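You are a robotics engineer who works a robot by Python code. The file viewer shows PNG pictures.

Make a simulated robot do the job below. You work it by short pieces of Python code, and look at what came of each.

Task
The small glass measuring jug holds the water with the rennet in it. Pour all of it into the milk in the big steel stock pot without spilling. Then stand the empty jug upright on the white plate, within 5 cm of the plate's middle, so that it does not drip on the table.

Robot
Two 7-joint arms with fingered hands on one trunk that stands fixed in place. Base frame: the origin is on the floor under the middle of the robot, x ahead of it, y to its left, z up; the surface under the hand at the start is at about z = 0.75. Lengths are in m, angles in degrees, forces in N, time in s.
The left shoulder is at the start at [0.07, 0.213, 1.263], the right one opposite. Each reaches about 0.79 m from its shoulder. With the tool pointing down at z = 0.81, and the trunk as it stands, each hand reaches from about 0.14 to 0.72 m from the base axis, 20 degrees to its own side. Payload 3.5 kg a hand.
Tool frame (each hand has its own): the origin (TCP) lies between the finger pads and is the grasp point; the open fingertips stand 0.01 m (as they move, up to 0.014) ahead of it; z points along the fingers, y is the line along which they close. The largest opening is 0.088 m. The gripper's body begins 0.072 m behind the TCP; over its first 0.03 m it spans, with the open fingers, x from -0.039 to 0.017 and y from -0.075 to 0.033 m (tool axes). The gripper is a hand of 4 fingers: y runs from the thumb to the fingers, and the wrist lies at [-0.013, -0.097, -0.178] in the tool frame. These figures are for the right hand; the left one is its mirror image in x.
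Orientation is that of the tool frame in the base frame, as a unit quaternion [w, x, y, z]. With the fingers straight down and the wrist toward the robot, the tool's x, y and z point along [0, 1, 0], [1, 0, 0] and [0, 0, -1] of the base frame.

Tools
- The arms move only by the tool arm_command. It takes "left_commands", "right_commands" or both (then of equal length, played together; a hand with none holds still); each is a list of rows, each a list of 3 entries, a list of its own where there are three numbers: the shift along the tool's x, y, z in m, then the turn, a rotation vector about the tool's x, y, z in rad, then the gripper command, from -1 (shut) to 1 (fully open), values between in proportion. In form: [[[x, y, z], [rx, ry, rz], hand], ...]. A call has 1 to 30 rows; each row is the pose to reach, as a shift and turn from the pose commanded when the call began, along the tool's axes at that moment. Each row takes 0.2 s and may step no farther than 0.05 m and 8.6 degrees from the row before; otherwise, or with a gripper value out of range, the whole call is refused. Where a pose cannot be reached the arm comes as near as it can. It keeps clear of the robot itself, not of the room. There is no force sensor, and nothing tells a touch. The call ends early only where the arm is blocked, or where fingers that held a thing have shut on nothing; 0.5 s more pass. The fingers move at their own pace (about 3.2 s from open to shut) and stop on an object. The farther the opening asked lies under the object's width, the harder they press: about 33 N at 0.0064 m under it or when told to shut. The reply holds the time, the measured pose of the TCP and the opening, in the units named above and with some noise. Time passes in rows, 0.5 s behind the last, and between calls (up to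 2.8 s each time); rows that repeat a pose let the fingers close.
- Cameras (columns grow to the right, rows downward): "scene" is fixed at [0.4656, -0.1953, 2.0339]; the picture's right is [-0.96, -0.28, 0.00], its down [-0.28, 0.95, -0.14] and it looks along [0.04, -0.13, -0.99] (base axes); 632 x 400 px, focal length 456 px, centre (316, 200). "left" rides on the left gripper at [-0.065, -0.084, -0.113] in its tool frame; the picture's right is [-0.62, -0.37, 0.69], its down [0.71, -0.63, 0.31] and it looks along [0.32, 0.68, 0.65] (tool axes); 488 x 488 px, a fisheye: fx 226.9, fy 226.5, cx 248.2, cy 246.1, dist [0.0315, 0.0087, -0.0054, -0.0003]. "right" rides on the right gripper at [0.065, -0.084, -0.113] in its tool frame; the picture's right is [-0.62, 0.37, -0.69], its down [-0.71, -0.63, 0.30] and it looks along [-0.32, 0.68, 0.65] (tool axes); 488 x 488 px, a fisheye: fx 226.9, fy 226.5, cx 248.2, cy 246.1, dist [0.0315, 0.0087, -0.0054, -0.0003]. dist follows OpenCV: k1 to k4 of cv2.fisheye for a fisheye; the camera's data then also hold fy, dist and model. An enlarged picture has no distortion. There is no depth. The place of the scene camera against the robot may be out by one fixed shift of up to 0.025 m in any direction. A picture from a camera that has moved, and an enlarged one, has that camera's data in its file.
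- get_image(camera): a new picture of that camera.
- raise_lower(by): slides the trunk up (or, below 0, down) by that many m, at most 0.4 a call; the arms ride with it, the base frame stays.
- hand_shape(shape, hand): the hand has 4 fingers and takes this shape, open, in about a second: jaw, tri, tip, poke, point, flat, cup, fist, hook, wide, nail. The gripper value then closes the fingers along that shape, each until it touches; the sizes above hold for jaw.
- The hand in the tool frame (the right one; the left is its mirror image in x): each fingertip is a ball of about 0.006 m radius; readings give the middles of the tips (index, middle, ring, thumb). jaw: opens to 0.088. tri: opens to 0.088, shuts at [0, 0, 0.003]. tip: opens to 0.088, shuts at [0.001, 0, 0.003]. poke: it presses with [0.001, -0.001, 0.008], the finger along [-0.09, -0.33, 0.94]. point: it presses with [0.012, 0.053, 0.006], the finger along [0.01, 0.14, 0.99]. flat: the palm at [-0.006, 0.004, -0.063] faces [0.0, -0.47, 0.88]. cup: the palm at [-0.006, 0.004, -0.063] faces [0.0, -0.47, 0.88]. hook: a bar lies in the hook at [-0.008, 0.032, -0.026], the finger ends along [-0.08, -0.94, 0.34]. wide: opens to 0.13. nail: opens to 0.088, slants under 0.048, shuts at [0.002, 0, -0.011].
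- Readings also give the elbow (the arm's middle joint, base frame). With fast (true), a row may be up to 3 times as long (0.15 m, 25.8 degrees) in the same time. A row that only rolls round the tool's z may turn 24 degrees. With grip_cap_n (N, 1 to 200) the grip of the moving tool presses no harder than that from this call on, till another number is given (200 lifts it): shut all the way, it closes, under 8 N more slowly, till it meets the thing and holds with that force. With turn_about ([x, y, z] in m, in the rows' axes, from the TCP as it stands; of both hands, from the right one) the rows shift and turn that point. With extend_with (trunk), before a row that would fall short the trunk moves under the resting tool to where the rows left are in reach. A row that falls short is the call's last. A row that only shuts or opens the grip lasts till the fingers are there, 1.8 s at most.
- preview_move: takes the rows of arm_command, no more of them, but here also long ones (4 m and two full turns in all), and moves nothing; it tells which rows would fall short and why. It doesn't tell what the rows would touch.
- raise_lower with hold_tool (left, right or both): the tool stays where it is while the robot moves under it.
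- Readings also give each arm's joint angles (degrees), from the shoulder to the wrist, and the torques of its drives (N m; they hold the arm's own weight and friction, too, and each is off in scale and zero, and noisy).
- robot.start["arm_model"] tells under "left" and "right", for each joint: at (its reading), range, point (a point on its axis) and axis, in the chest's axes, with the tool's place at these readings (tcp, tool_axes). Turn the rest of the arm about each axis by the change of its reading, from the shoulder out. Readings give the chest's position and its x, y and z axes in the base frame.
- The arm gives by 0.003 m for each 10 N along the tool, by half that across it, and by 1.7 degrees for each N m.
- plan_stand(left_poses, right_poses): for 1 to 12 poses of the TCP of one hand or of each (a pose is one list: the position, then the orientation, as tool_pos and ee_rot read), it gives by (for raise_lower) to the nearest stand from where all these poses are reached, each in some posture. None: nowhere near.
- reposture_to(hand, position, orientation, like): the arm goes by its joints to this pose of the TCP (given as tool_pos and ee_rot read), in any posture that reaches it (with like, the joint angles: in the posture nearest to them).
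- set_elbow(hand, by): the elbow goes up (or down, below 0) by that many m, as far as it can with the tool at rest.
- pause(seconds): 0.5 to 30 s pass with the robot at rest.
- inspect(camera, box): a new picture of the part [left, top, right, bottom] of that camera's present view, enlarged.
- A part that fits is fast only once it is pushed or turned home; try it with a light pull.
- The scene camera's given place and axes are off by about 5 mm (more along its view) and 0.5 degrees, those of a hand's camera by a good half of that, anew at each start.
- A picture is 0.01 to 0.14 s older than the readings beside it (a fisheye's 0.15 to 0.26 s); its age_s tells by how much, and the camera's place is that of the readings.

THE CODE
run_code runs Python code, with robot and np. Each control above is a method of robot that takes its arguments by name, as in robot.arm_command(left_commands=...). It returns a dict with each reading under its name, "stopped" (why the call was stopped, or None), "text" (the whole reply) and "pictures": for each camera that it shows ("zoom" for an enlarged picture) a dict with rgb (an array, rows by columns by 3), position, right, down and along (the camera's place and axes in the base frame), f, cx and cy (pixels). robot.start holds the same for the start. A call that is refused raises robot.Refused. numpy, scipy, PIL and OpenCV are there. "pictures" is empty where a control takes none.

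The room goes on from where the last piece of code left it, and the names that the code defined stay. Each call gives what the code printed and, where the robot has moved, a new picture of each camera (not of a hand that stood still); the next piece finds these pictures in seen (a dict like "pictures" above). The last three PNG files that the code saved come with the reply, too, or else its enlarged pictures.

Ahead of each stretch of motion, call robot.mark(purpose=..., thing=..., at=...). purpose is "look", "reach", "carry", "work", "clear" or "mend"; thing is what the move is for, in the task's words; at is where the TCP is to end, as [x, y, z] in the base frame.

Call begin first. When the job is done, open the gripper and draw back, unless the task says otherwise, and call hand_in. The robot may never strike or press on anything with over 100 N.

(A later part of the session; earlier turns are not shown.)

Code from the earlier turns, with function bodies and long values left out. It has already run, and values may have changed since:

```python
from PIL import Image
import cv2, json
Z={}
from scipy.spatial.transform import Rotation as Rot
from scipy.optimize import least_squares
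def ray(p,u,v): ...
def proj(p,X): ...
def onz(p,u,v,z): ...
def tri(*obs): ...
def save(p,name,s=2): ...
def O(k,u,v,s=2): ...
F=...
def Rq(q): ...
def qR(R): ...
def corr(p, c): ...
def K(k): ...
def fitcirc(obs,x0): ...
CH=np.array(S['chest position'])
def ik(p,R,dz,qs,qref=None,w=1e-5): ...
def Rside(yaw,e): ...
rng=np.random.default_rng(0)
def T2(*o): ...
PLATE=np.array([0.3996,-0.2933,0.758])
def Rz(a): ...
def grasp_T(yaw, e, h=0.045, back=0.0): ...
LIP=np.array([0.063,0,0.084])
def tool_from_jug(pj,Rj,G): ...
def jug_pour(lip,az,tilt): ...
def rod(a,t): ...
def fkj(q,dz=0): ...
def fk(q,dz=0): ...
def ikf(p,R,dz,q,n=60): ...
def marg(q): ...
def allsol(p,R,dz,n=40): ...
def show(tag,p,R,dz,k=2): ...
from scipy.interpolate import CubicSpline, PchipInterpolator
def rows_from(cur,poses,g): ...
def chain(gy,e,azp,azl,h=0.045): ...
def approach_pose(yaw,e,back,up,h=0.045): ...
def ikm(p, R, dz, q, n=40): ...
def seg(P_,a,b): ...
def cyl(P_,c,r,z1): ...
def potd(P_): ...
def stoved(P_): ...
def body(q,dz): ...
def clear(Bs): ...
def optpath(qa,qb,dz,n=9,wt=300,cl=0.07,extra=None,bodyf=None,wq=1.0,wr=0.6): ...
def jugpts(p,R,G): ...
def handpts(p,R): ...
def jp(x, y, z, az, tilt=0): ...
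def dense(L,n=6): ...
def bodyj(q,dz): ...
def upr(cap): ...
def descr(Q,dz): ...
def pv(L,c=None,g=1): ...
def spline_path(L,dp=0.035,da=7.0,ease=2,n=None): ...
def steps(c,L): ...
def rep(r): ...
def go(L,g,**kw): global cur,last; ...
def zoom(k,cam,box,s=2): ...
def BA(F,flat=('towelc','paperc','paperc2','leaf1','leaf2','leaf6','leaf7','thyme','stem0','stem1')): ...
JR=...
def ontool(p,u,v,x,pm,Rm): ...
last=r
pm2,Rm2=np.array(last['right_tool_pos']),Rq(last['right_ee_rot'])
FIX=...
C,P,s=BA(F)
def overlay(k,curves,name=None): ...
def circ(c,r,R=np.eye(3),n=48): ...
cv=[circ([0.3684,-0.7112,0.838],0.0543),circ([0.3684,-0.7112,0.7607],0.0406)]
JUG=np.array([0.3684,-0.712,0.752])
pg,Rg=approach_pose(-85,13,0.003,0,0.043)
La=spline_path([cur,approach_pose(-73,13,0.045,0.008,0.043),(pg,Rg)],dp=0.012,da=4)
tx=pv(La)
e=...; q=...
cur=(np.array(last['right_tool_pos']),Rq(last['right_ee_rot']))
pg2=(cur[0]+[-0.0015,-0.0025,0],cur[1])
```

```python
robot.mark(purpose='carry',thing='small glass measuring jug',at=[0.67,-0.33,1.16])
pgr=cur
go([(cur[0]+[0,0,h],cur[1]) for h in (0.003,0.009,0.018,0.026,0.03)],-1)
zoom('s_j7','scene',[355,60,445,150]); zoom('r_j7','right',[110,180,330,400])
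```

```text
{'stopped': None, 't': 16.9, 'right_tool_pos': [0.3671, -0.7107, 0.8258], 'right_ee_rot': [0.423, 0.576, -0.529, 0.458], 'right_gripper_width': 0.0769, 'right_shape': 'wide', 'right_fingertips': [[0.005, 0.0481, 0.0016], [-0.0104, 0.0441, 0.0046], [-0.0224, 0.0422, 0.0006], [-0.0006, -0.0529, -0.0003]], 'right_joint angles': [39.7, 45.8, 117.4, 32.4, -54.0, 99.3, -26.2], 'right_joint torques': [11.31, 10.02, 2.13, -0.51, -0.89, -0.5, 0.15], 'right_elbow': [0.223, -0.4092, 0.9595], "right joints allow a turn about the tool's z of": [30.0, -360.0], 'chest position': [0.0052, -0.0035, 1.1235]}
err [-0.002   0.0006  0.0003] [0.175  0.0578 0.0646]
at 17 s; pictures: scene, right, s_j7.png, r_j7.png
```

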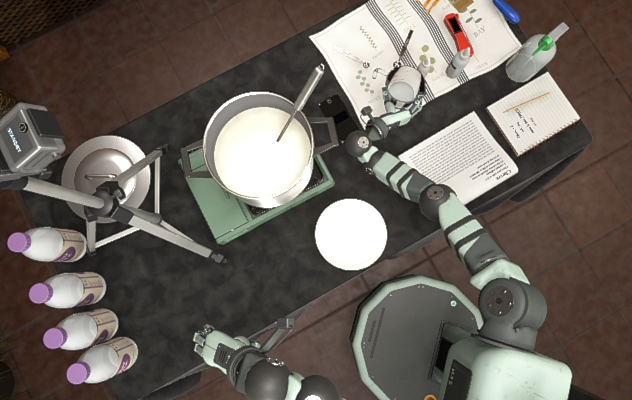

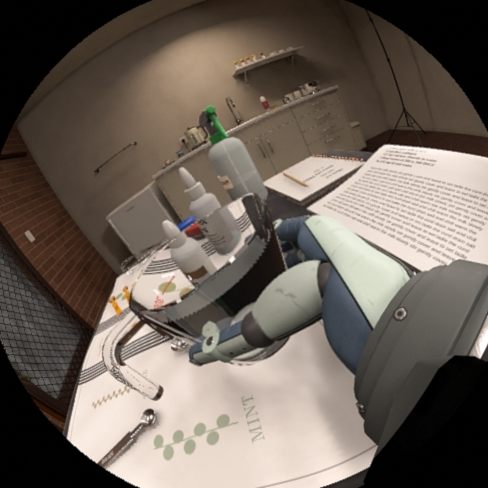

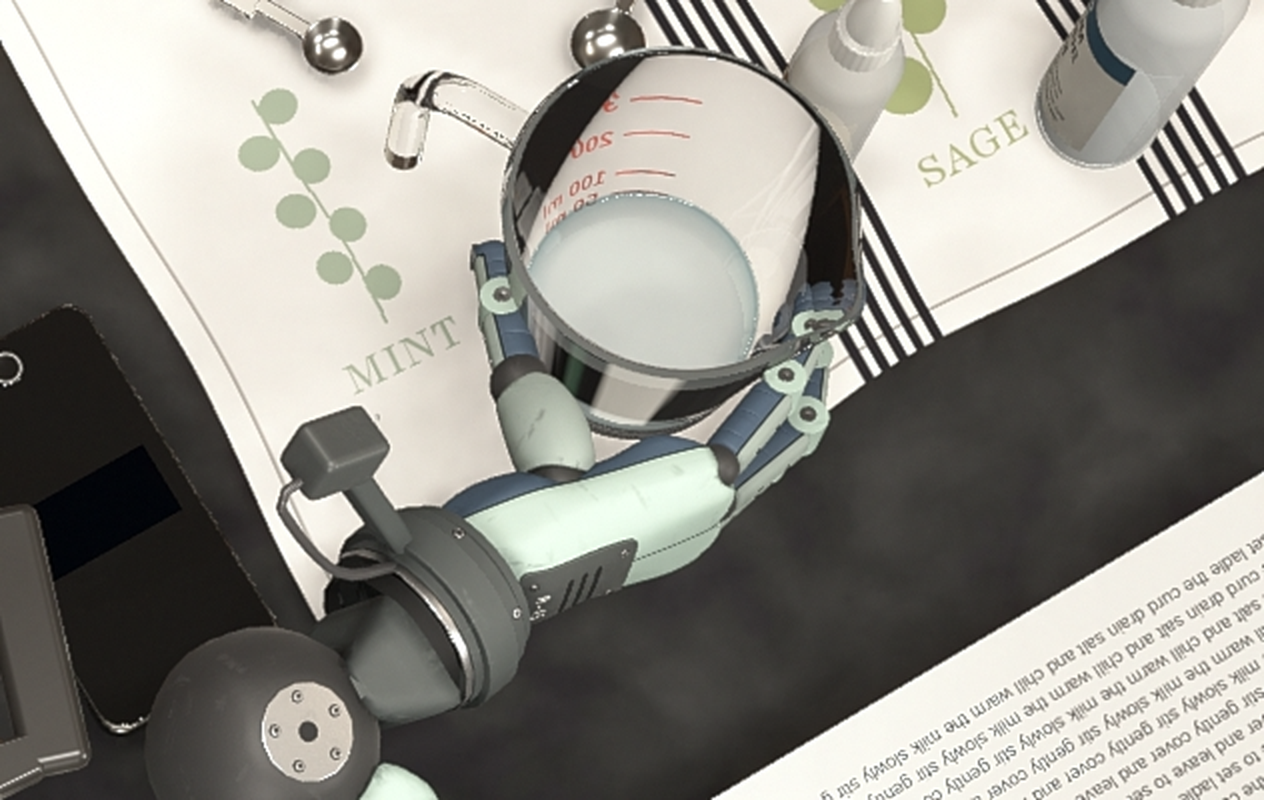

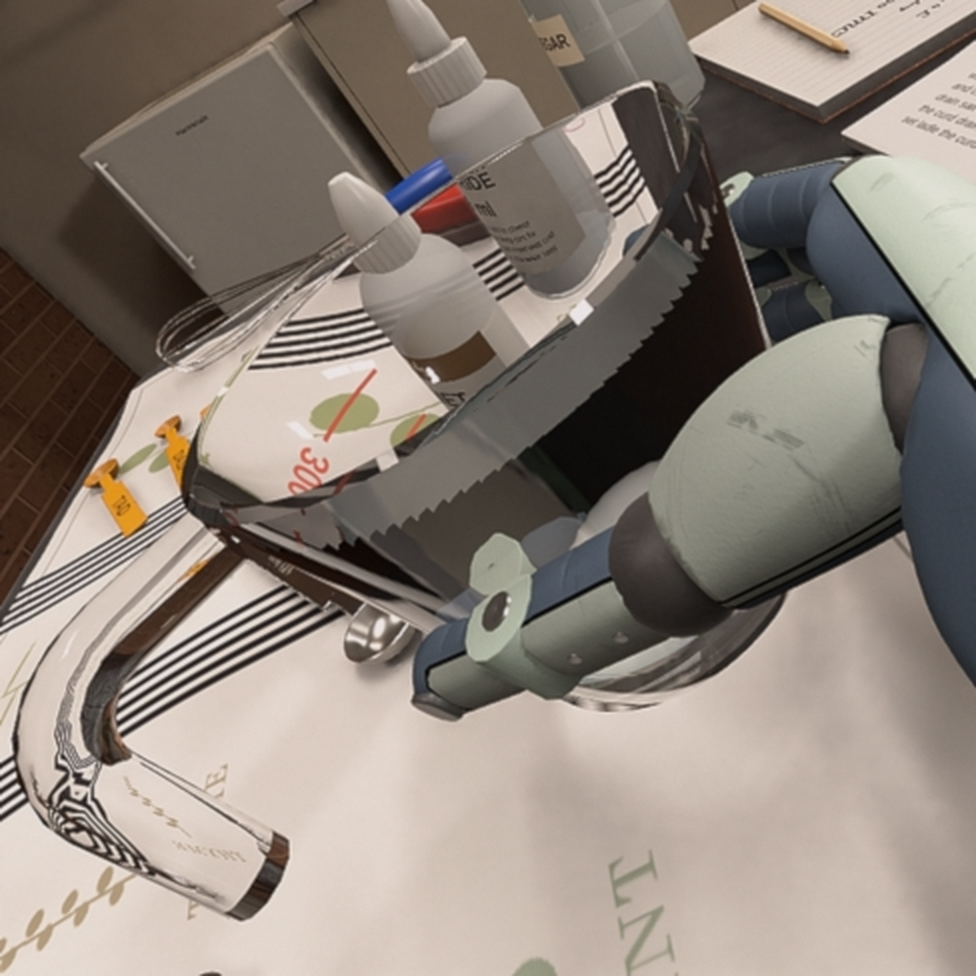

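```python
OB5={'s_j5':dict(l300a=(689,150),l200a=(678,181),l200b=(613,179),l100a=(664,215),hend=(398,203),spout=(838,372)),'r_j5':dict(l300a=(386,345),l200a=(432,392),l200b=(398,452),hend=(281,842))}
JM={}
for n in ('l300a','l200a','l200b','hend'):
    X,e=T2(('s_j5',*OB5['s_j5'][n]),('r_j5',*OB5['r_j5'][n])); print(n,X,e,P[n]); JM[n]=X
JM['l100a']=onz(K('s_j5'),664/2,215/2,JM['l200a'][2]-0.019); JM['spout']=onz(K('s_j5'),838/2,372/2,0.836)
JM['l300b']=onz(K('r_j5'),340/2,413/2,JM['l300a'][2]); print(JM)
d=JM['l200b']-JM['l200a']; JM['l300b']=JM['l300a']+d*1.075
Rj0=Rz(165); JMl={k:Rj0.T@(v-JUG) for k,v in JM.items()}; print(JMl)
def jugfit(OB,pm,Rm,G0):
    Rj=Rm@G0[1].T; pj=pm-Rj@G0[0]
    def res(x):
        R=Rot.from_rotvec(x[3:]).as_matrix()@Rj; r=[]
        for k,o in OB.items():
            for n,(u,v) in o.items():
                oo,d=ray(K(k),u/2,v/2); r+=list(np.cross(pj+x[:3]+R@JMl[n]-oo,d))
        return np.array(r)
    s=least_squares(res,np.zeros(6)); R=Rot.from_rotvec(s.x[3:]).as_matrix()@Rj; p=pj+s.x[:3]
    Gn=(R.T@(pm-p),R.T@Rm)
    print('jug base',p,'up',R[:,2],'tilt',np.degrees(np.arccos(R[2,2])).round(1),'rms',np.abs(s.fun).max().round(4),'| tcp in jug',Gn[0],'turn in tool',np.degrees(Rot.from_matrix(Gn[1].T@G0[1]).as_rotvec()).round(1))
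    return Gn
G0=grasp_T(-85,13,0.043)
G6=jugfit({'s_j6':dict(l300a=(679,134),l300b=(609,129),l200a=(666,166),l200b=(601,163),l100a=(651,200),hend=(385,184),spout=(830,352)),'r_j6':dict(l300a=(367,366),l300b=(316,437),l200a=(416,413),hend=(242,885))},np.array([0.3693,-0.7114,0.7953]),Rq([0.424,0.576,-0.527,0.46]),G0)
G7=jugfit({'s_j7':dict(l300a=(702,102),l300b=(630,99),l200a=(689,136),l200b=(623,135),l100a=(675,175),hend=(401,161),spout=(859,315)),'r_j7':dict(l300a=(375,370),l300b=(326,441),l200a=(423,417),hend=(265,880))},np.array(last['right_tool_pos']),Rq(last['right_ee_rot']),G0)
zoom('r_j8','right',[110,180,330,400]); zoom('s_j8','scene',[355,60,445,150]);
```

```text
l300a [ 0.3687 -0.7623  0.8134] [0.0001, 0.0001] [ 0.3689 -0.7615  0.8149]
l200a [ 0.3686 -0.7589  0.7974] [0.0004, 0.0004] [ 0.3687 -0.758   0.7987]
l200b [ 0.3881 -0.7528  0.7984] [0.0007, 0.0007] [ 0.3888 -0.7527  0.7983]
hend [ 0.4529 -0.734   0.7802] [0.0, 0.0] [ 0.4528 -0.735   0.78  ]
{'l300a': array([ 0.3687, -0.7623,  0.8134]), 'l200a': array([ 0.3686, -0.7589,  0.7974]), 'l200b': array([ 0.3881, -0.7528,  0.7984]), 'hend': array([ 0.4529, -0.734 ,  0.7802]), 'l100a': array([ 0.3683, -0.7547,  0.7784]), 'spout': array([ 0.308 , -0.6947,  0.836 ]), 'l300b': array([ 0.3896, -0.7564,  0.8134])}
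{'l300a': array([-0.0133,  0.0485,  0.0614]), 'l200a': array([-0.0124,  0.0452,  0.0454]), 'l200b': array([-0.0296,  0.0343,  0.0464]), 'hend': array([-0.0873, -0.0006,  0.0282]), 'l100a': array([-0.011 ,  0.0413,  0.0264]), 'spout': array([ 0.0628, -0.0011,  0.084 ]), 'l300b': array([-0.0319,  0.0368,  0.0624])}
jug base [ 0.3751 -0.7157  0.7519] up [-0.0223 -0.0297  0.9993] tilt 2.1 rms 0.0015 | tcp in jug [ 0.0061 -0.0042  0.0434] turn in tool [ 0.6 -2.   1.5]
jug base [ 0.3706 -0.7123  0.7817] up [ 0.005  -0.0692  0.9976] tilt 4.0 rms 0.0006 | tcp in jug [ 0.0048 -0.0035  0.0439] turn in tool [ 0.4 -4.1  0.1]
at 17 s; pictures: r_j8.png, s_j8.png
```

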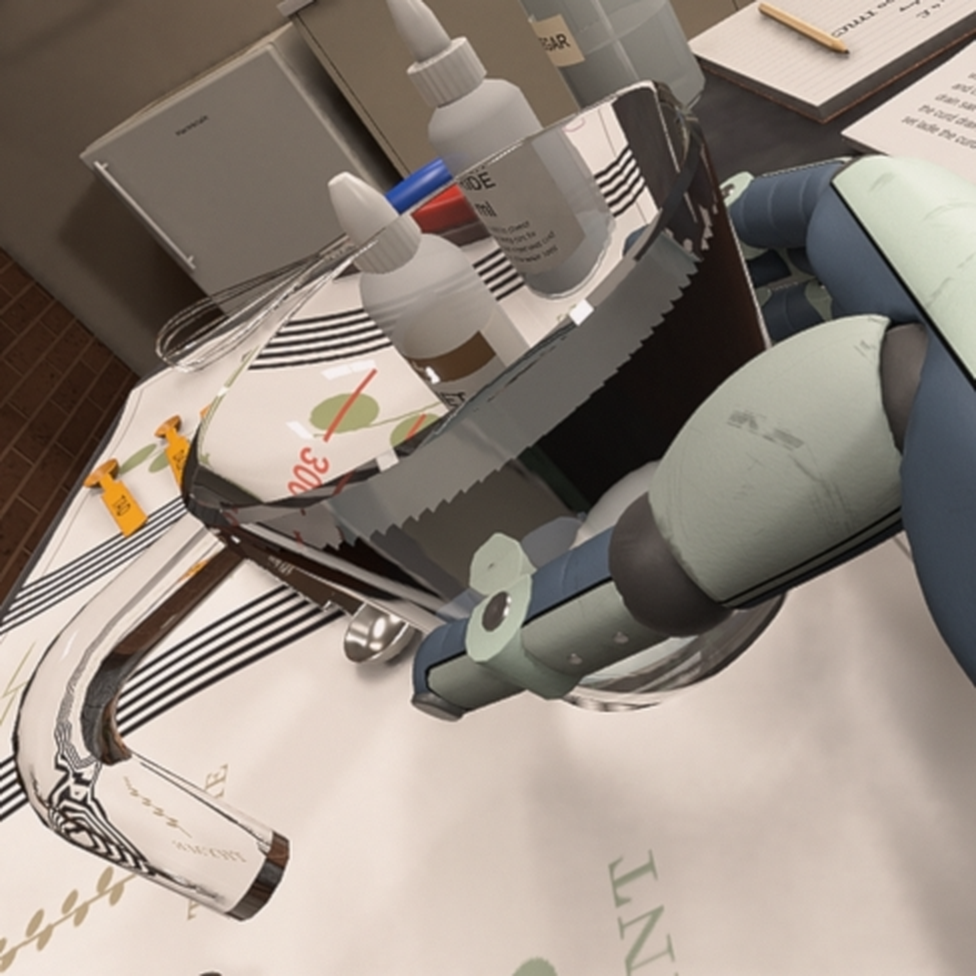

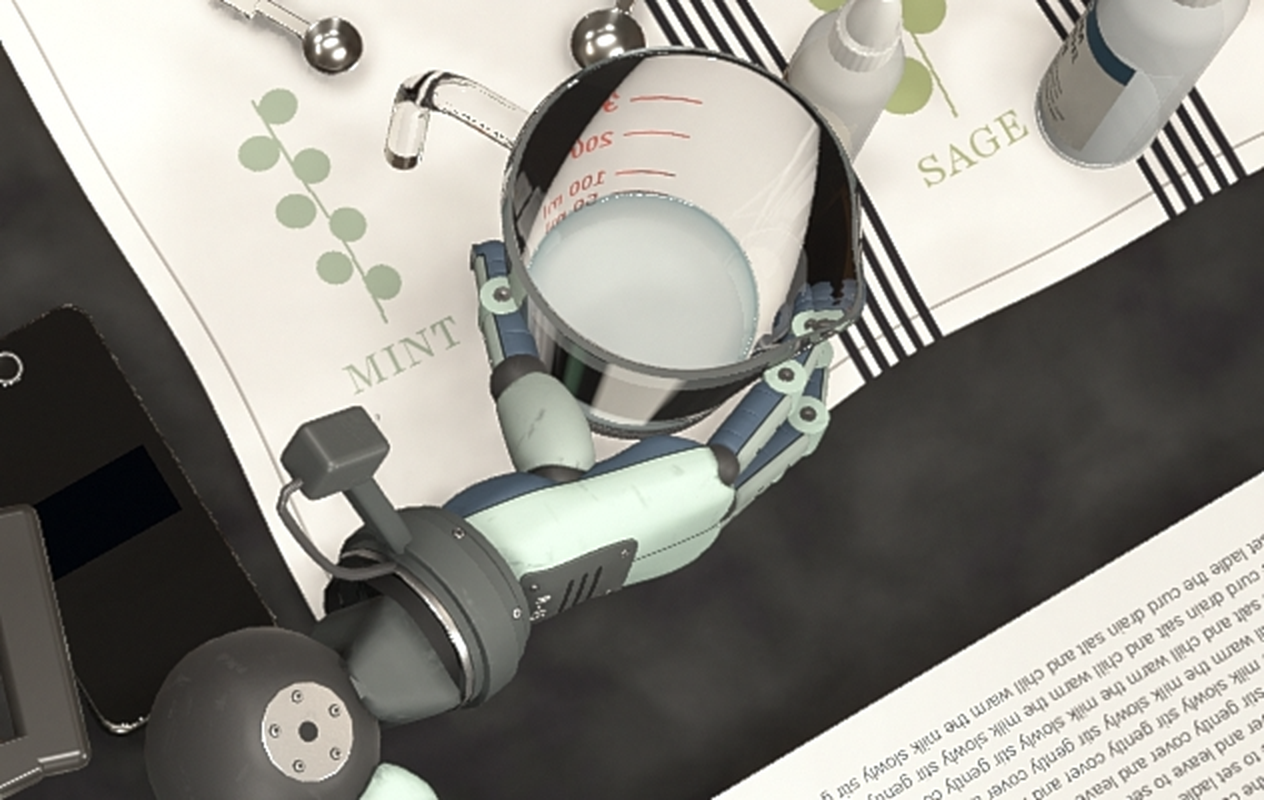

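```python
r=robot.pause(seconds=2); rep(r)
zoom('r_j9','right',[110,180,330,400])
def track(k0,k1,pts,w=14,sr=25):
    a=cv2.cvtColor(np.asarray(Z[k0]['rgb']).astype('uint8'),cv2.COLOR_RGB2GRAY); b=cv2.cvtColor(np.asarray(Z[k1]['rgb']).astype('uint8'),cv2.COLOR_RGB2GRAY)
    p=np.float32(pts)/2; n,st,er=cv2.calcOpticalFlowPyrLK(a,b,p,None,winSize=(25,25),maxLevel=2); return 2*(n-p)
print(track('r_j8','r_j9',[(265,880),(215,510),(675,110),(350,405),(660,310)]))
G=G7
pj,Rj=cur[0]+[0,0,0.14],cur[1]
AZP=262; LX,LY=0.668,-0.378
Wc=[(pj,Rj),jp(0.41,-0.655,1.07,202),jp(0.465,-0.51,1.155,230),jp(0.56,-0.39,1.17,250),tool_from_jug(*jug_pour([LX,LY,1.19],AZP,0),G)]
Lc=spline_path(Wc,dp=0.026,da=5.5,ease=3); print(steps((pj,Rj),Lc),clear([np.vstack([jugpts(p,R,G),handpts(p,R)]) for p,R in Lc]))
print(pv([(p-[0,0,0.14],R) for p,R in Lc],g=-1))
Lp=[tool_from_jug(*jug_pour([LX,LY,zl],AZP,t),G) for t,zl in ((35,1.145),(65,1.10),(90,1.075),(115,1.065),(50,1.13))]
Ll=[jp(0.59,-0.26,1.15,285),jp(0.48,-0.235,1.08,305),jp(0.45,-0.255,0.93,310),tool_from_jug(PLATE,Rz(310),G)]
print(pv([(p-[0,0,0.14],R) for p,R in Lc[1::2]+Lp+Ll],g=-1))
```

```text
{'stopped': None, 't': 18.9, 'right_tool_pos': [0.3671, -0.7108, 0.8259], 'right_ee_rot': [0.423, 0.576, -0.529, 0.458], 'right_gripper_width': 0.0769, 'right_shape': 'wide', 'right_fingertips': [[0.0052, 0.0471, 0.002], [-0.0088, 0.045, 0.0035], [-0.0234, 0.0405, 0.0006], [0.0008, -0.0519, 0.0002]], 'right_joint angles': [39.7, 45.8, 117.4, 32.4, -54.0, 99.2, -26.2], 'right_joint torques': [11.24, 9.97, 2.35, -0.19, -0.92, -0.48, 0.14], 'right_elbow': [0.223, -0.4092, 0.9595], 'chest position': [0.0053, -0.0035, 1.1235]}
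[[-17.4817 -13.6005]
 [ -7.064  -17.2824]
 [  4.6955  -1.4799]
 [-12.3413   4.3096]
 [ -1.0444  -5.7778]]
(29, np.float64(0.0258), np.float64(5.2)) {'pot': 0.049, 'ladle': 0.047, 'phandle': 0.031, 'stove': 0.151, 'drop': 0.064, 'bigdrop': 0.125, 'spray': 0.239, 'table': 0.168}
every row is in reach
every row is in reach
at 19 s; pictures: scene, r_j9.png
```

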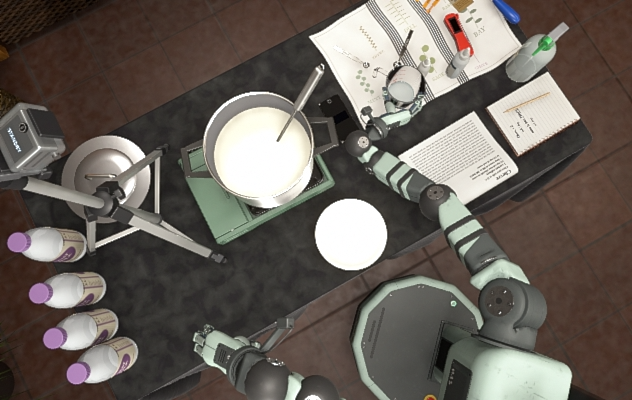

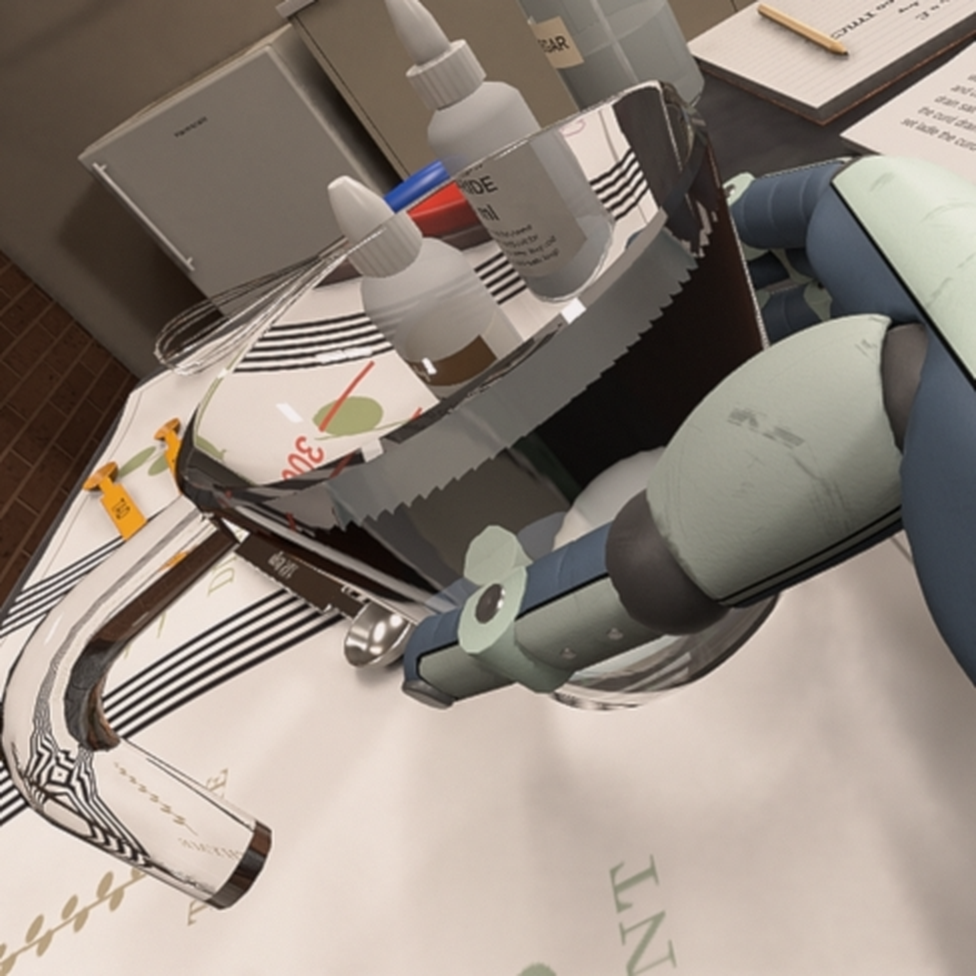

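```python
pts=[(248,866),(208,493),(680,108),(340,405),(660,304),(489,603)]
for i in range(3):
    r=robot.pause(seconds=0.9+0.2*i); Z['r_t%d'%i]=robot.inspect(camera='right',box=[110,180,330,400])['pictures']['zoom']; Z['r_t%d'%i]['cam']='r'
    print(r['t'],r['right_gripper_width'],track('r_j9','r_t%d'%i,pts).round(1).tolist())
save(Z['r_t2'],'r_t2.png'); zoom('s_j9','scene',[355,60,445,150]);
```

```text
19.8 0.0772 [[2.299999952316284, 1.100000023841858], [0.6000000238418579, 2.799999952316284], [-0.699999988079071, 0.4000000059604645], [-1.7000000476837158, 1.2999999523162842], [1.7999999523162842, 3.200000047683716], [1.899999976158142, 1.399999976158142]]
20.9 0.0772 [[2.5999999046325684, 0.30000001192092896], [0.4000000059604645, 2.5999999046325684], [-0.800000011920929, -0.699999988079071], [-1.5, 0.5], [1.399999976158142, 2.799999952316284], [2.0999999046325684, 1.100000023841858]]
22.2 0.0772 [[2.5, 0.4000000059604645], [0.5, 2.5], [-0.699999988079071, -0.4000000059604645], [-1.5, 0.699999988079071], [1.5, 2.9000000953674316], [2.0999999046325684, 1.100000023841858]]
at 22 s; pictures: scene, r_t2.png, s_j9.png
```

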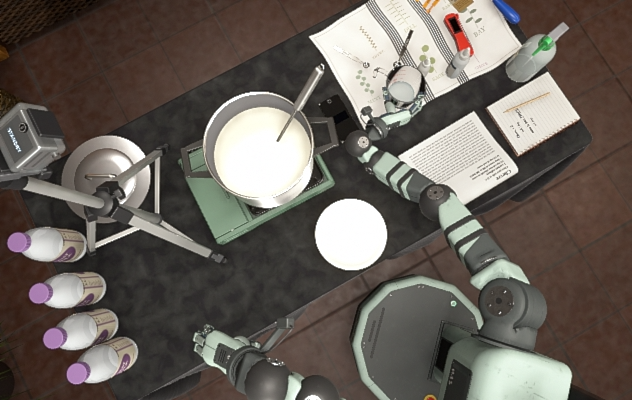

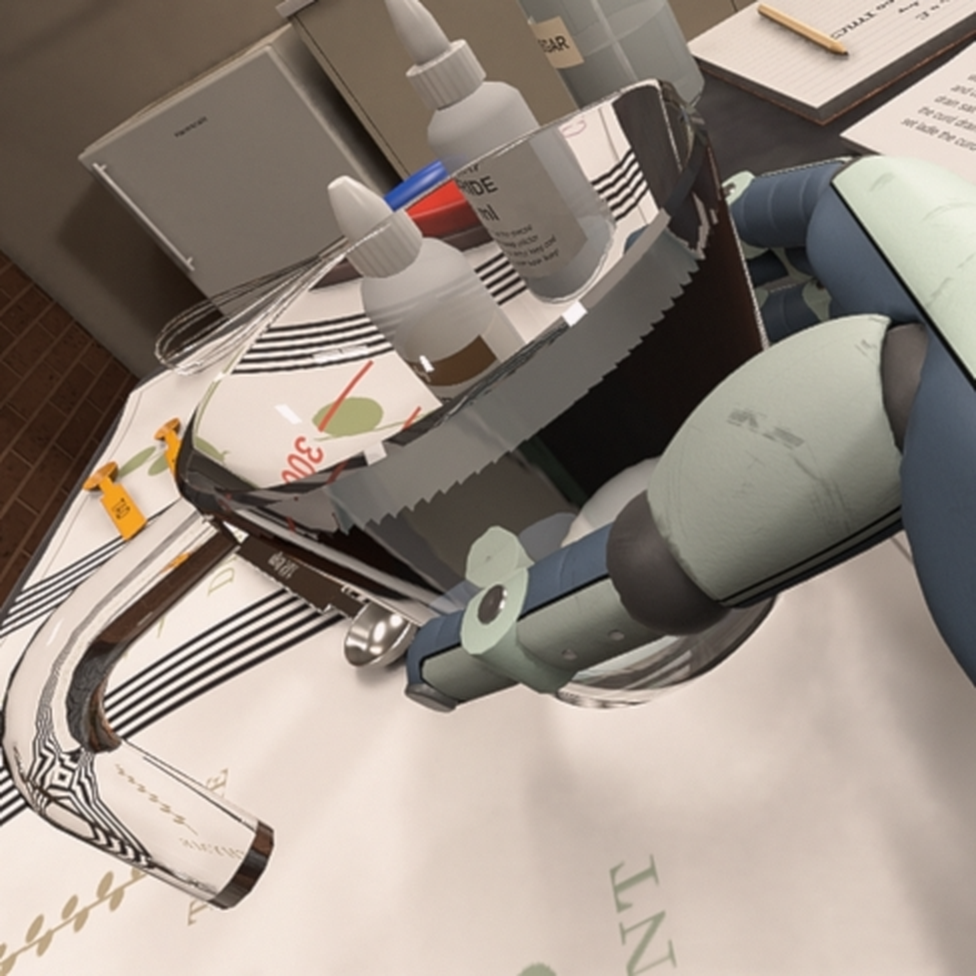

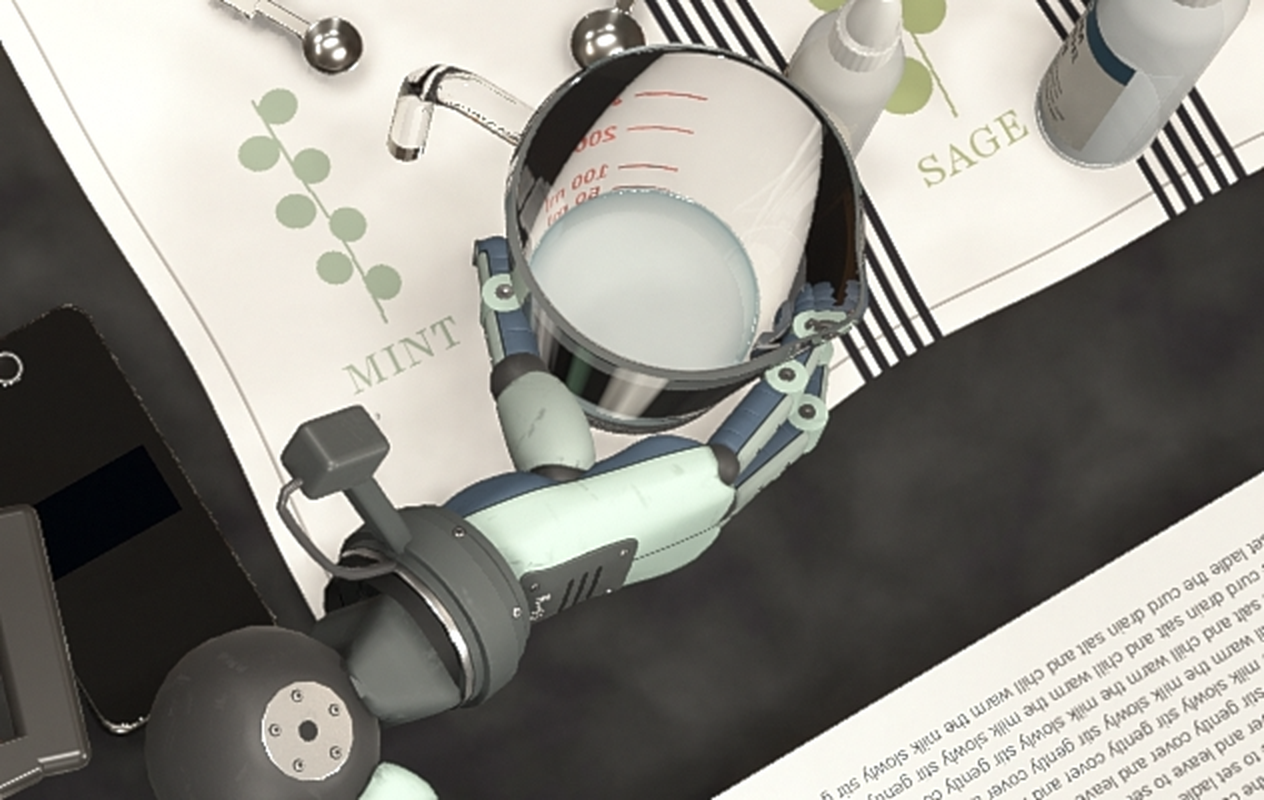

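```python
G=jugfit({'s_j9':dict(l300a=(707,99),l300b=(635,94),l200a=(693,132),l200b=(627,129),l100a=(678,170),hend=(405,152),spout=(862,317)),'r_t2':dict(l300a=(371,362),l300b=(321,431),l200a=(419,408),hend=(250,867))},np.array(r['right_tool_pos']),Rq(r['right_ee_rot']),G0)
PR={'s_pot2':[(421,335),(470,207),(620,137),(740,172),(832,335),(780,470),(630,539),(480,478)],
 'r_pot':[(520,179),(400,225),(362,330),(400,465),(500,580),(660,654),(790,590),(827,490),(780,350),(660,230)],
 'l_pot':[(452,640),(520,520),(700,405),(900,322),(520,722),(660,736),(850,705)]}
x,e=fitcirc(PR,[0.67,-0.44,1.04,0.12]); print('pot',x,e); POT=x[:3]
print('ph',T2(('r_pot',468,735),('s_pot2',925,338)),T2(('r_pot',612,778),('s_pot2',903,232)),P['ladle_milk'],P['ladle_end'])
robot.mark(purpose='carry',thing='small glass measuring jug',at=[0.67,-0.32,1.15])
r=robot.raise_lower(by=0.14); rep(r); last=r; cur=(np.array(r['right_tool_pos']),Rq(r['right_ee_rot']))
Wc=[cur,jp(0.405,-0.66,1.08,202),jp(0.46,-0.515,1.17,230),jp(0.56,-0.39,1.18,250),tool_from_jug(*jug_pour([LX,LY,1.19],AZP,0),G)]
Lc=spline_path(Wc,dp=0.026,da=5.5,ease=3,n=30); print(steps(cur,Lc),clear([np.vstack([jugpts(p,R,G),handpts(p,R)]) for p,R in Lc]))
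print(pv(Lc,g=-1))
Lp=[tool_from_jug(*jug_pour([LX,LY,zl],AZP,t),G) for t,zl in ((35,1.145),(65,1.10),(90,1.075),(115,1.065),(50,1.13))]
Ll=[jp(0.59,-0.26,1.15,285),jp(0.48,-0.235,1.08,305),jp(0.45,-0.255,0.93,310),tool_from_jug(PLATE,Rz(310),G)]
print(pv(Lc[1::2]+Lp+Ll,g=-1))
q=np.array(last['right_joint angles']);QQ=[]
for p,R in Lc:
    q,e=ikm(p,R,0,q,n=2); QQ.append(q)
print(np.array(QQ)[::3].round(0),clear([bodyj(q,0) for q in QQ]))
Z['r_t3']=robot.inspect(camera='right',box=[110,180,330,400])['pictures']['zoom']
```

```text
jug base [ 0.371  -0.7138  0.7828] up [-0.0111 -0.0544  0.9985] tilt 3.2 rms 0.0006 | tcp in jug [ 0.0047 -0.0043  0.0429] turn in tool [ 0.1 -3.2  1.1]
pot [ 0.6659 -0.406   1.0511  0.1239] 0.004907256808553945
ph (array([ 0.4928, -0.4605,  1.031 ]), [0.0011, 0.0011]) (array([ 0.5236, -0.5188,  1.036 ]), [0.0001, 0.0001]) [ 0.6415 -0.4472  0.9625] [ 0.567  -0.573   1.1676]
{'stopped': None, 't': 24.5, 'right_tool_pos': [0.3679, -0.7097, 0.9661], 'right_ee_rot': [0.423, 0.576, -0.529, 0.458], 'right_gripper_width': 0.0772, 'right_shape': 'wide', 'right_fingertips': [[0.0042, 0.0476, 0.0021], [-0.0088, 0.045, 0.0035], [-0.0225, 0.0416, 0.001], [0.0008, -0.0519, 0.0002]], 'right_joint angles': [39.5, 45.7, 117.7, 32.3, -53.6, 99.1, -25.7], 'right_joint torques': [11.56, 10.16, 1.92, -0.23, -1.04, -0.36, 0.12], 'right_elbow': [0.2208, -0.407, 1.0987], 'chest position': [0.0038, -0.0032, 1.2636]}
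(30, np.float64(0.0254), np.float64(5.1)) {'pot': 0.049, 'ladle': 0.047, 'phandle': 0.031, 'stove': 0.153, 'drop': 0.065, 'bigdrop': 0.124, 'spray': 0.239, 'table': 0.17}
every row is in reach
every row is in reach
[[ 40.  46. 118.  33. -53.  98. -26.]
 [ 41.  61. 102.  59. -64. 106. -30.]
 [ 52.  77.  86.  87. -52. 103. -16.]
 [ 77.  90.  72. 106. -13.  95.  12.]
 [ 80.  95.  81. 119.  13.  93.  24.]
 [ 83.  94.  83. 128.  12.  92.  17.]
 [ 85.  88.  84. 130.  14.  90.  16.]
 [ 86.  79.  84. 126.  16.  87.  16.]
 [ 98.  67.  71. 117.  21.  80.  25.]
 [105.  54.  56. 104.  13.  72.  28.]] {'pot': 0.049, 'ladle': 0.047, 'phandle': 0.033, 'stove': 0.143, 'drop': 0.065, 'bigdrop': 0.125, 'spray': 0.239, 'table': 0.17}
at 24 s; pictures: scene, right, left, 099_zoom.png
```

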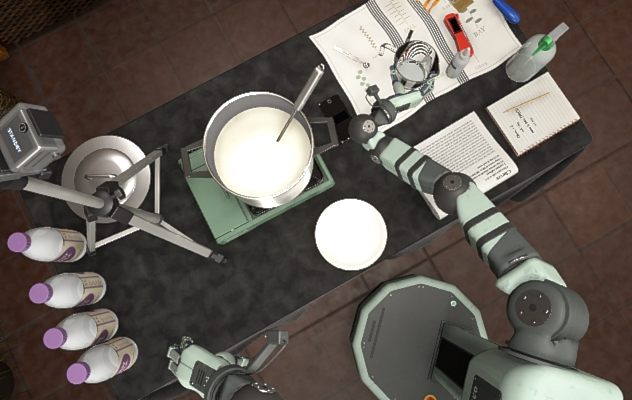

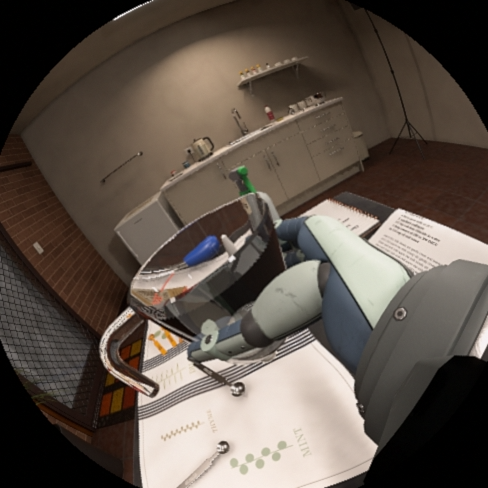

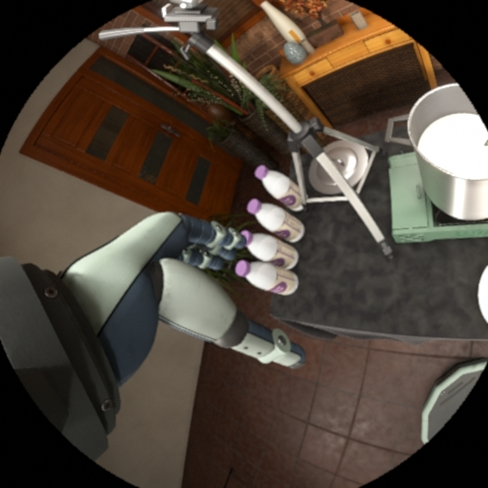

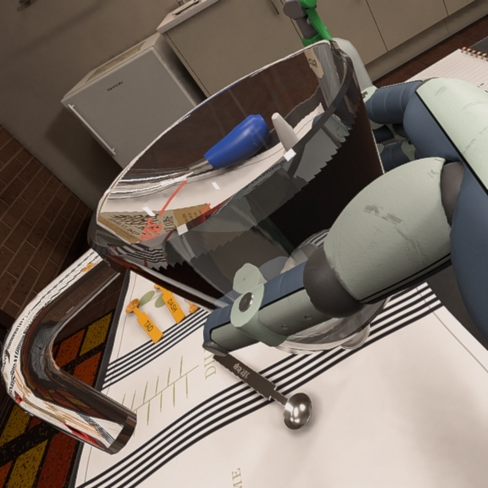

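```python
robot.mark(purpose='carry',thing='small glass measuring jug',at=[float(v) for v in Lc[-1][0]])
go(Lc,-1)
zoom('s_p1','scene',[170,70,340,240]); zoom('r_p1','right',[110,180,330,400]); zoom('l_p1','left',[380,60,488,200])
```

```text
{'stopped': None, 't': 31.5, 'right_tool_pos': [0.6695, -0.3188, 1.1498], 'right_ee_rot': [-0.063, 0.76, 0.089, 0.641], 'right_gripper_width': 0.0776, 'right_shape': 'wide', 'right_fingertips': [[0.0042, 0.0476, 0.0021], [-0.0088, 0.045, 0.0035], [-0.0225, 0.0416, 0.001], [-0.0005, -0.0521, 0.0004]], 'right_joint angles': [95.7, 55.0, 64.4, 102.3, -3.6, 70.6, 9.6], 'right_joint torques': [15.16, -1.09, 8.17, -0.65, -1.68, 0.34, 0.13], 'right_elbow': [0.2592, -0.438, 1.271], "right joints allow a turn about the tool's z of": [0.0, -270.0], 'chest position': [0.0044, -0.003, 1.2628]}
err [-0.0024  0.0009  0.0009] [-0.0033  0.003   0.3406]
at 32 s; pictures: scene, right, s_p1.png, r_p1.png, l_p1.png
```

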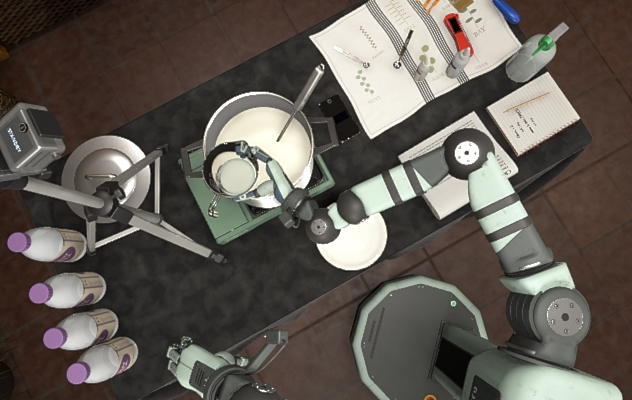

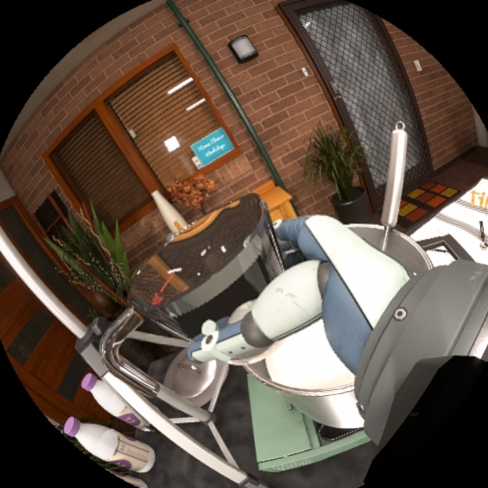

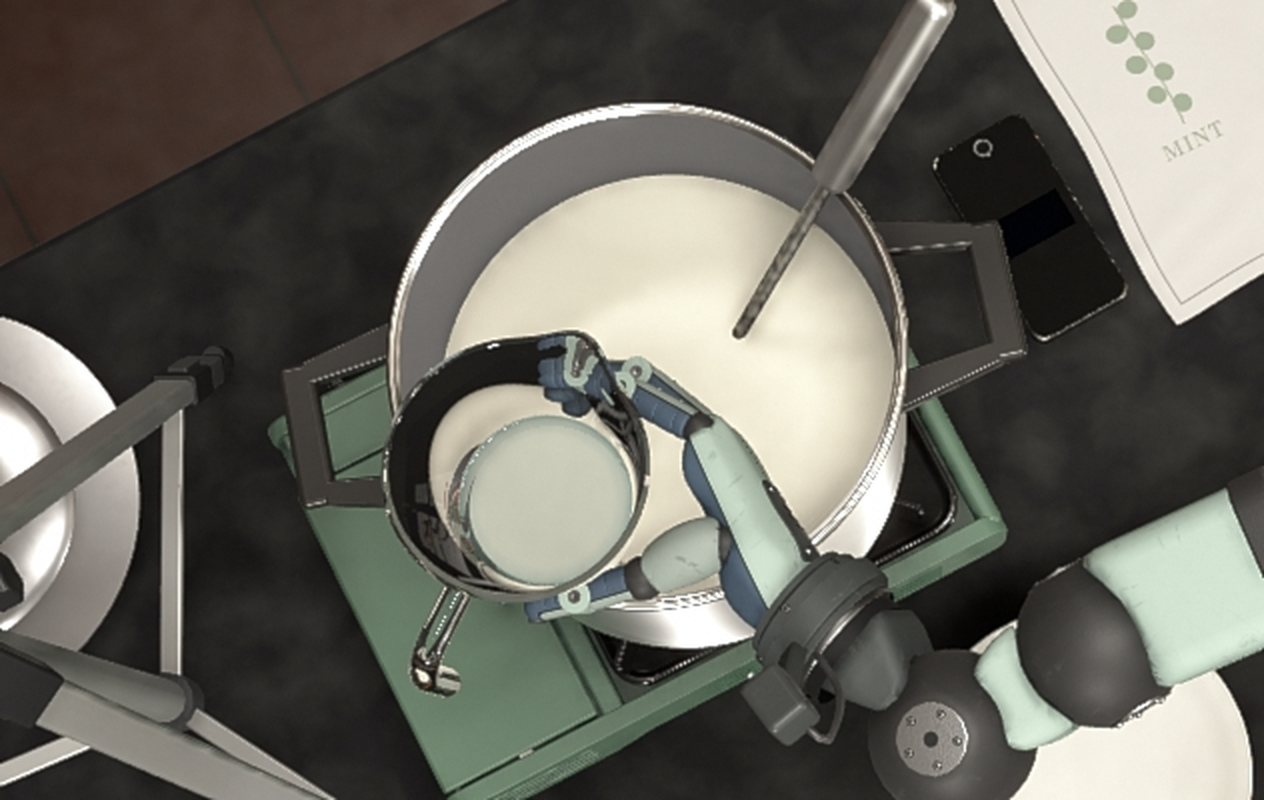

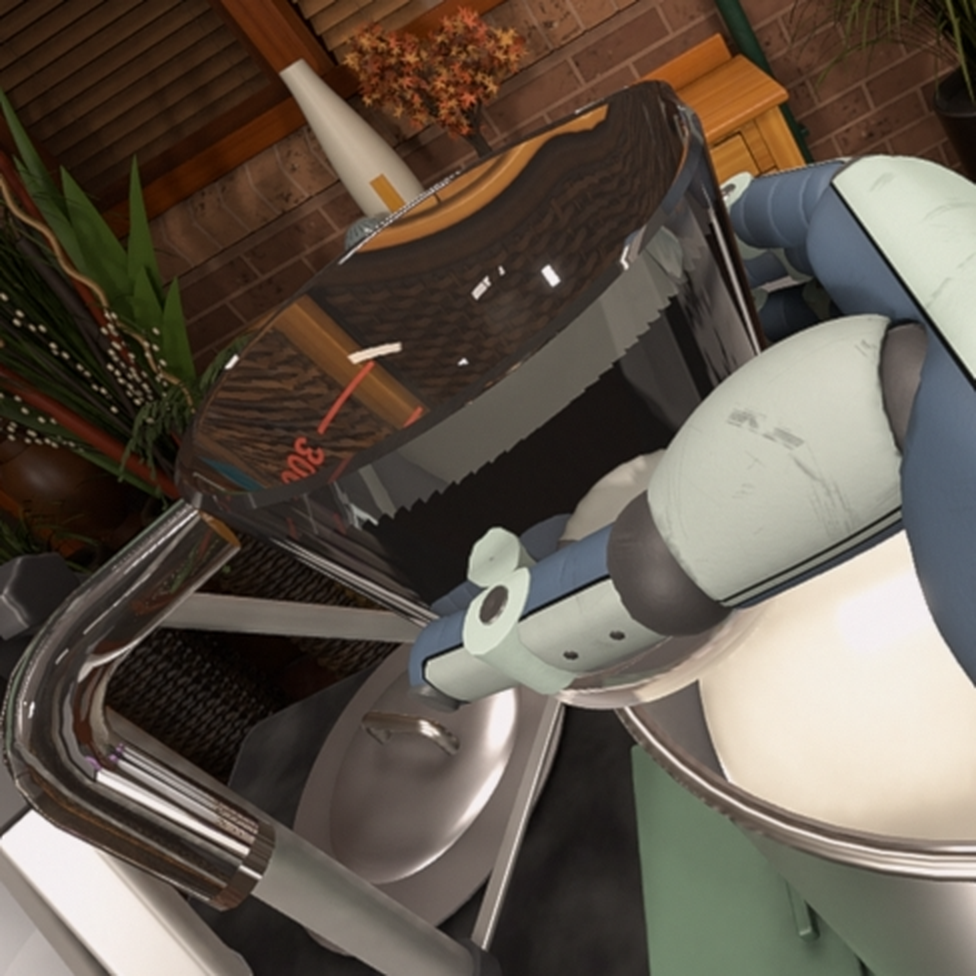

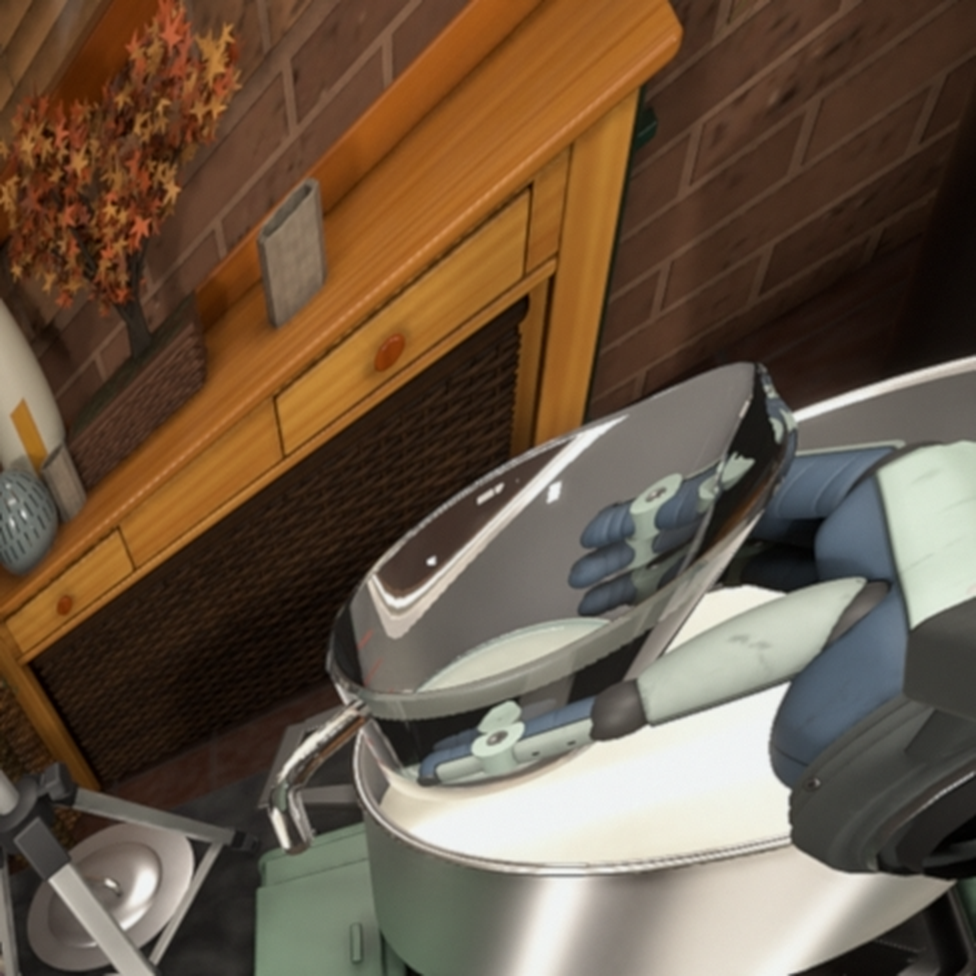

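```python
print('lip seen',T2(('s_p1',583,333),('l_p1',755,367)))
cur=(np.array(last['right_tool_pos']),Rq(last['right_ee_rot']))
Rj=cur[1]@G[1].T; lip0=cur[0]+Rj@(LIP-G[0]); print('lip model',lip0)
X=rng.uniform([-.055,-.055,0.006],[.055,.055,0.084],(200000,3)); X=X[np.hypot(X[:,0],X[:,1])<0.037+0.18*(X[:,2]-0.006)]; dv=.11*.11*.078/200000*1e6
for t in range(45,85,5):
    u=np.array([-np.sin(np.radians(t)),0,np.cos(np.radians(t))]); print(t,round(((X@u)<np.array([0.06,0,0.084])@u).sum()*dv,1),end='; ')
tl=[0,25,50,65,80,95,112]
zl=PchipInterpolator(tl,[lip0[2],1.158,1.112,1.085,1.066,1.058,1.056]); yl=PchipInterpolator(tl,[lip0[1],-0.382,-0.388,-0.388,-0.386,-0.384,-0.382]); xl=PchipInterpolator(tl,[lip0[0],0.669,0.672,0.672,0.672,0.672,0.672])
def pourpose(t): return tool_from_jug(*jug_pour([xl(t),yl(t),zl(t)],AZP,t),G)
T1=[1.5,4.5,9,14,19,24,29,34,39,43.5,47.5,51,54,56.5]+list(np.arange(58.5,82,2))+[83,86,89,91]
T2_=[93,96,100,104,108,110.5,112]
L1=[pourpose(t) for t in T1];L2=[pourpose(t) for t in T2_]
print(len(T1),steps(cur,L1),pv(L1,g=-1)); print(pv(L1[1::2]+L2,g=-1))
for t in tl: print(t,clear([jugpts(*pourpose(t),G),handpts(*pourpose(t))]))
q=np.array(last['right_joint angles']);QQ=[]
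for p,R in L1+L2:
    q,e=ikf(p,R,0,q); QQ.append(q)
print(np.array(QQ)[::4].round(0),clear([bodyj(q,0) for q in QQ]))
```

```text
lip seen (array([ 0.6646, -0.3787,  1.1855]), [0.002, 0.002])
lip model [ 0.666  -0.3771  1.1909]
45 108.4; 50 73.6; 55 46.4; 60 25.5; 65 10.5; 70 1.6; 75 0.0; 80 0.0; 30 (30, np.float64(0.0038), np.float64(5.0)) every row is in reach
every row is in reach
0 {'pot': 0.05, 'ladle': 0.122, 'phandle': 0.118, 'stove': 0.269, 'drop': 0.552, 'bigdrop': 0.61, 'spray': 0.687, 'table': 0.352}
25 {'pot': 0.047, 'ladle': 0.123, 'phandle': 0.109, 'stove': 0.251, 'drop': 0.554, 'bigdrop': 0.612, 'spray': 0.689, 'table': 0.334}
50 {'pot': 0.028, 'ladle': 0.113, 'phandle': 0.094, 'stove': 0.217, 'drop': 0.545, 'bigdrop': 0.597, 'spray': 0.671, 'table': 0.3}
65 {'pot': 0.017, 'ladle': 0.104, 'phandle': 0.085, 'stove': 0.202, 'drop': 0.537, 'bigdrop': 0.579, 'spray': 0.655, 'table': 0.285}
80 {'pot': 0.011, 'ladle': 0.1, 'phandle': 0.081, 'stove': 0.197, 'drop': 0.511, 'bigdrop': 0.557, 'spray': 0.637, 'table': 0.28}
95 {'pot': 0.014, 'ladle': 0.097, 'phandle': 0.079, 'stove': 0.205, 'drop': 0.478, 'bigdrop': 0.525, 'spray': 0.613, 'table': 0.288}
112 {'pot': 0.022, 'ladle': 0.082, 'phandle': 0.077, 'stove': 0.213, 'drop': 0.444, 'bigdrop': 0.493, 'spray': 0.586, 'table': 0.296}
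[[ 94.  55.  67. 101.  -2.  69.  11.]
 [ 84.  57.  83. 100.   7.  65.  26.]
 [ 76.  58.  93.  99.  10.  58.  42.]
 [ 72.  59.  97.  98.  10.  51.  54.]
 [ 70.  60.  99.  98.   8.  47.  60.]
 [ 68.  61. 101.  97.   7.  43.  66.]
 [ 66.  62. 102.  97.   6.  39.  72.]
 [ 64.  63. 104.  96.   5.  34.  81.]
 [ 62.  65. 107.  96.   3.  28.  90.]
 [ 59.  66. 109.  95.   0.  22.  99.]] {'pot': 0.011, 'ladle': 0.082, 'phandle': 0.077, 'stove': 0.197, 'drop': 0.412, 'bigdrop': 0.404, 'spray': 0.397, 'table': 0.28}
at 32 s; pictures: scene
```

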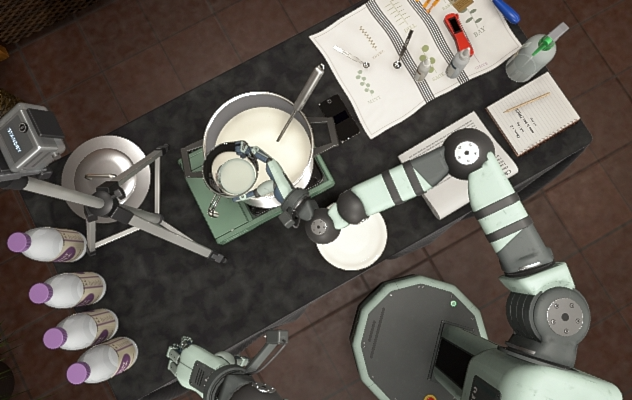

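```python
zl=PchipInterpolator(tl,[lip0[2],1.158,1.115,1.093,1.079,1.07,1.065]); xl=PchipInterpolator(tl,[lip0[0],0.672,0.678,0.679,0.679,0.679,0.679])
T1=[1.5,4.5,9.5,15,21,27,33,38.5,43.5,47.5,50.5,53]+list(np.arange(55,80,2))+[82,85,88,90.5,92]
L1=[pourpose(t) for t in T1]; tx=pv(L1,g=-1); print(steps(cur,L1),tx,clear([np.vstack([jugpts(p,R,G),handpts(p,R)]) for p,R in L1])); assert tx.startswith('every')
robot.mark(purpose='work',thing='pour the water with the rennet into the milk in the big steel stock pot',at=[float(v) for v in pourpose(112)[0]])
go(L1,-1)
zoom('s_p2','scene',[170,70,340,240]); zoom('r_p2','right',[110,180,330,400]); zoom('l_p2','left',[420,90,488,170])
```

```text
(30, np.float64(0.0039), np.float64(6.0)) every row is in reach {'pot': 0.022, 'ladle': 0.107, 'phandle': 0.089, 'stove': 0.209, 'drop': 0.495, 'bigdrop': 0.541, 'spray': 0.627, 'table': 0.292}
{'stopped': None, 't': 37.9, 'right_tool_pos': [0.6799, -0.3449, 1.1311], 'right_ee_rot': [-0.574, 0.419, -0.392, 0.584], 'right_gripper_width': 0.0838, 'right_shape': 'wide', 'right_fingertips': [[0.0047, 0.0501, 0.0016], [-0.0093, 0.0456, 0.0041], [-0.0232, 0.0432, -0.0002], [0.0034, -0.0488, 0.0007]], 'right_joint angles': [64.4, 63.4, 106.6, 96.9, 7.2, 33.1, 84.1], 'right_joint torques': [13.78, 4.37, 8.68, 1.61, -2.05, 0.0, -0.05], 'right_elbow': [0.2159, -0.4652, 1.2035], "right joints allow a turn about the tool's z of": [120.0, -360.0], 'chest position': [0.0041, -0.0033, 1.2624]}
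err [-0.0003  0.0002  0.0001] [ 0.1037  0.0392 -0.2732]
at 38 s; pictures: scene, right, s_p2.png, r_p2.png, l_p2.png
```

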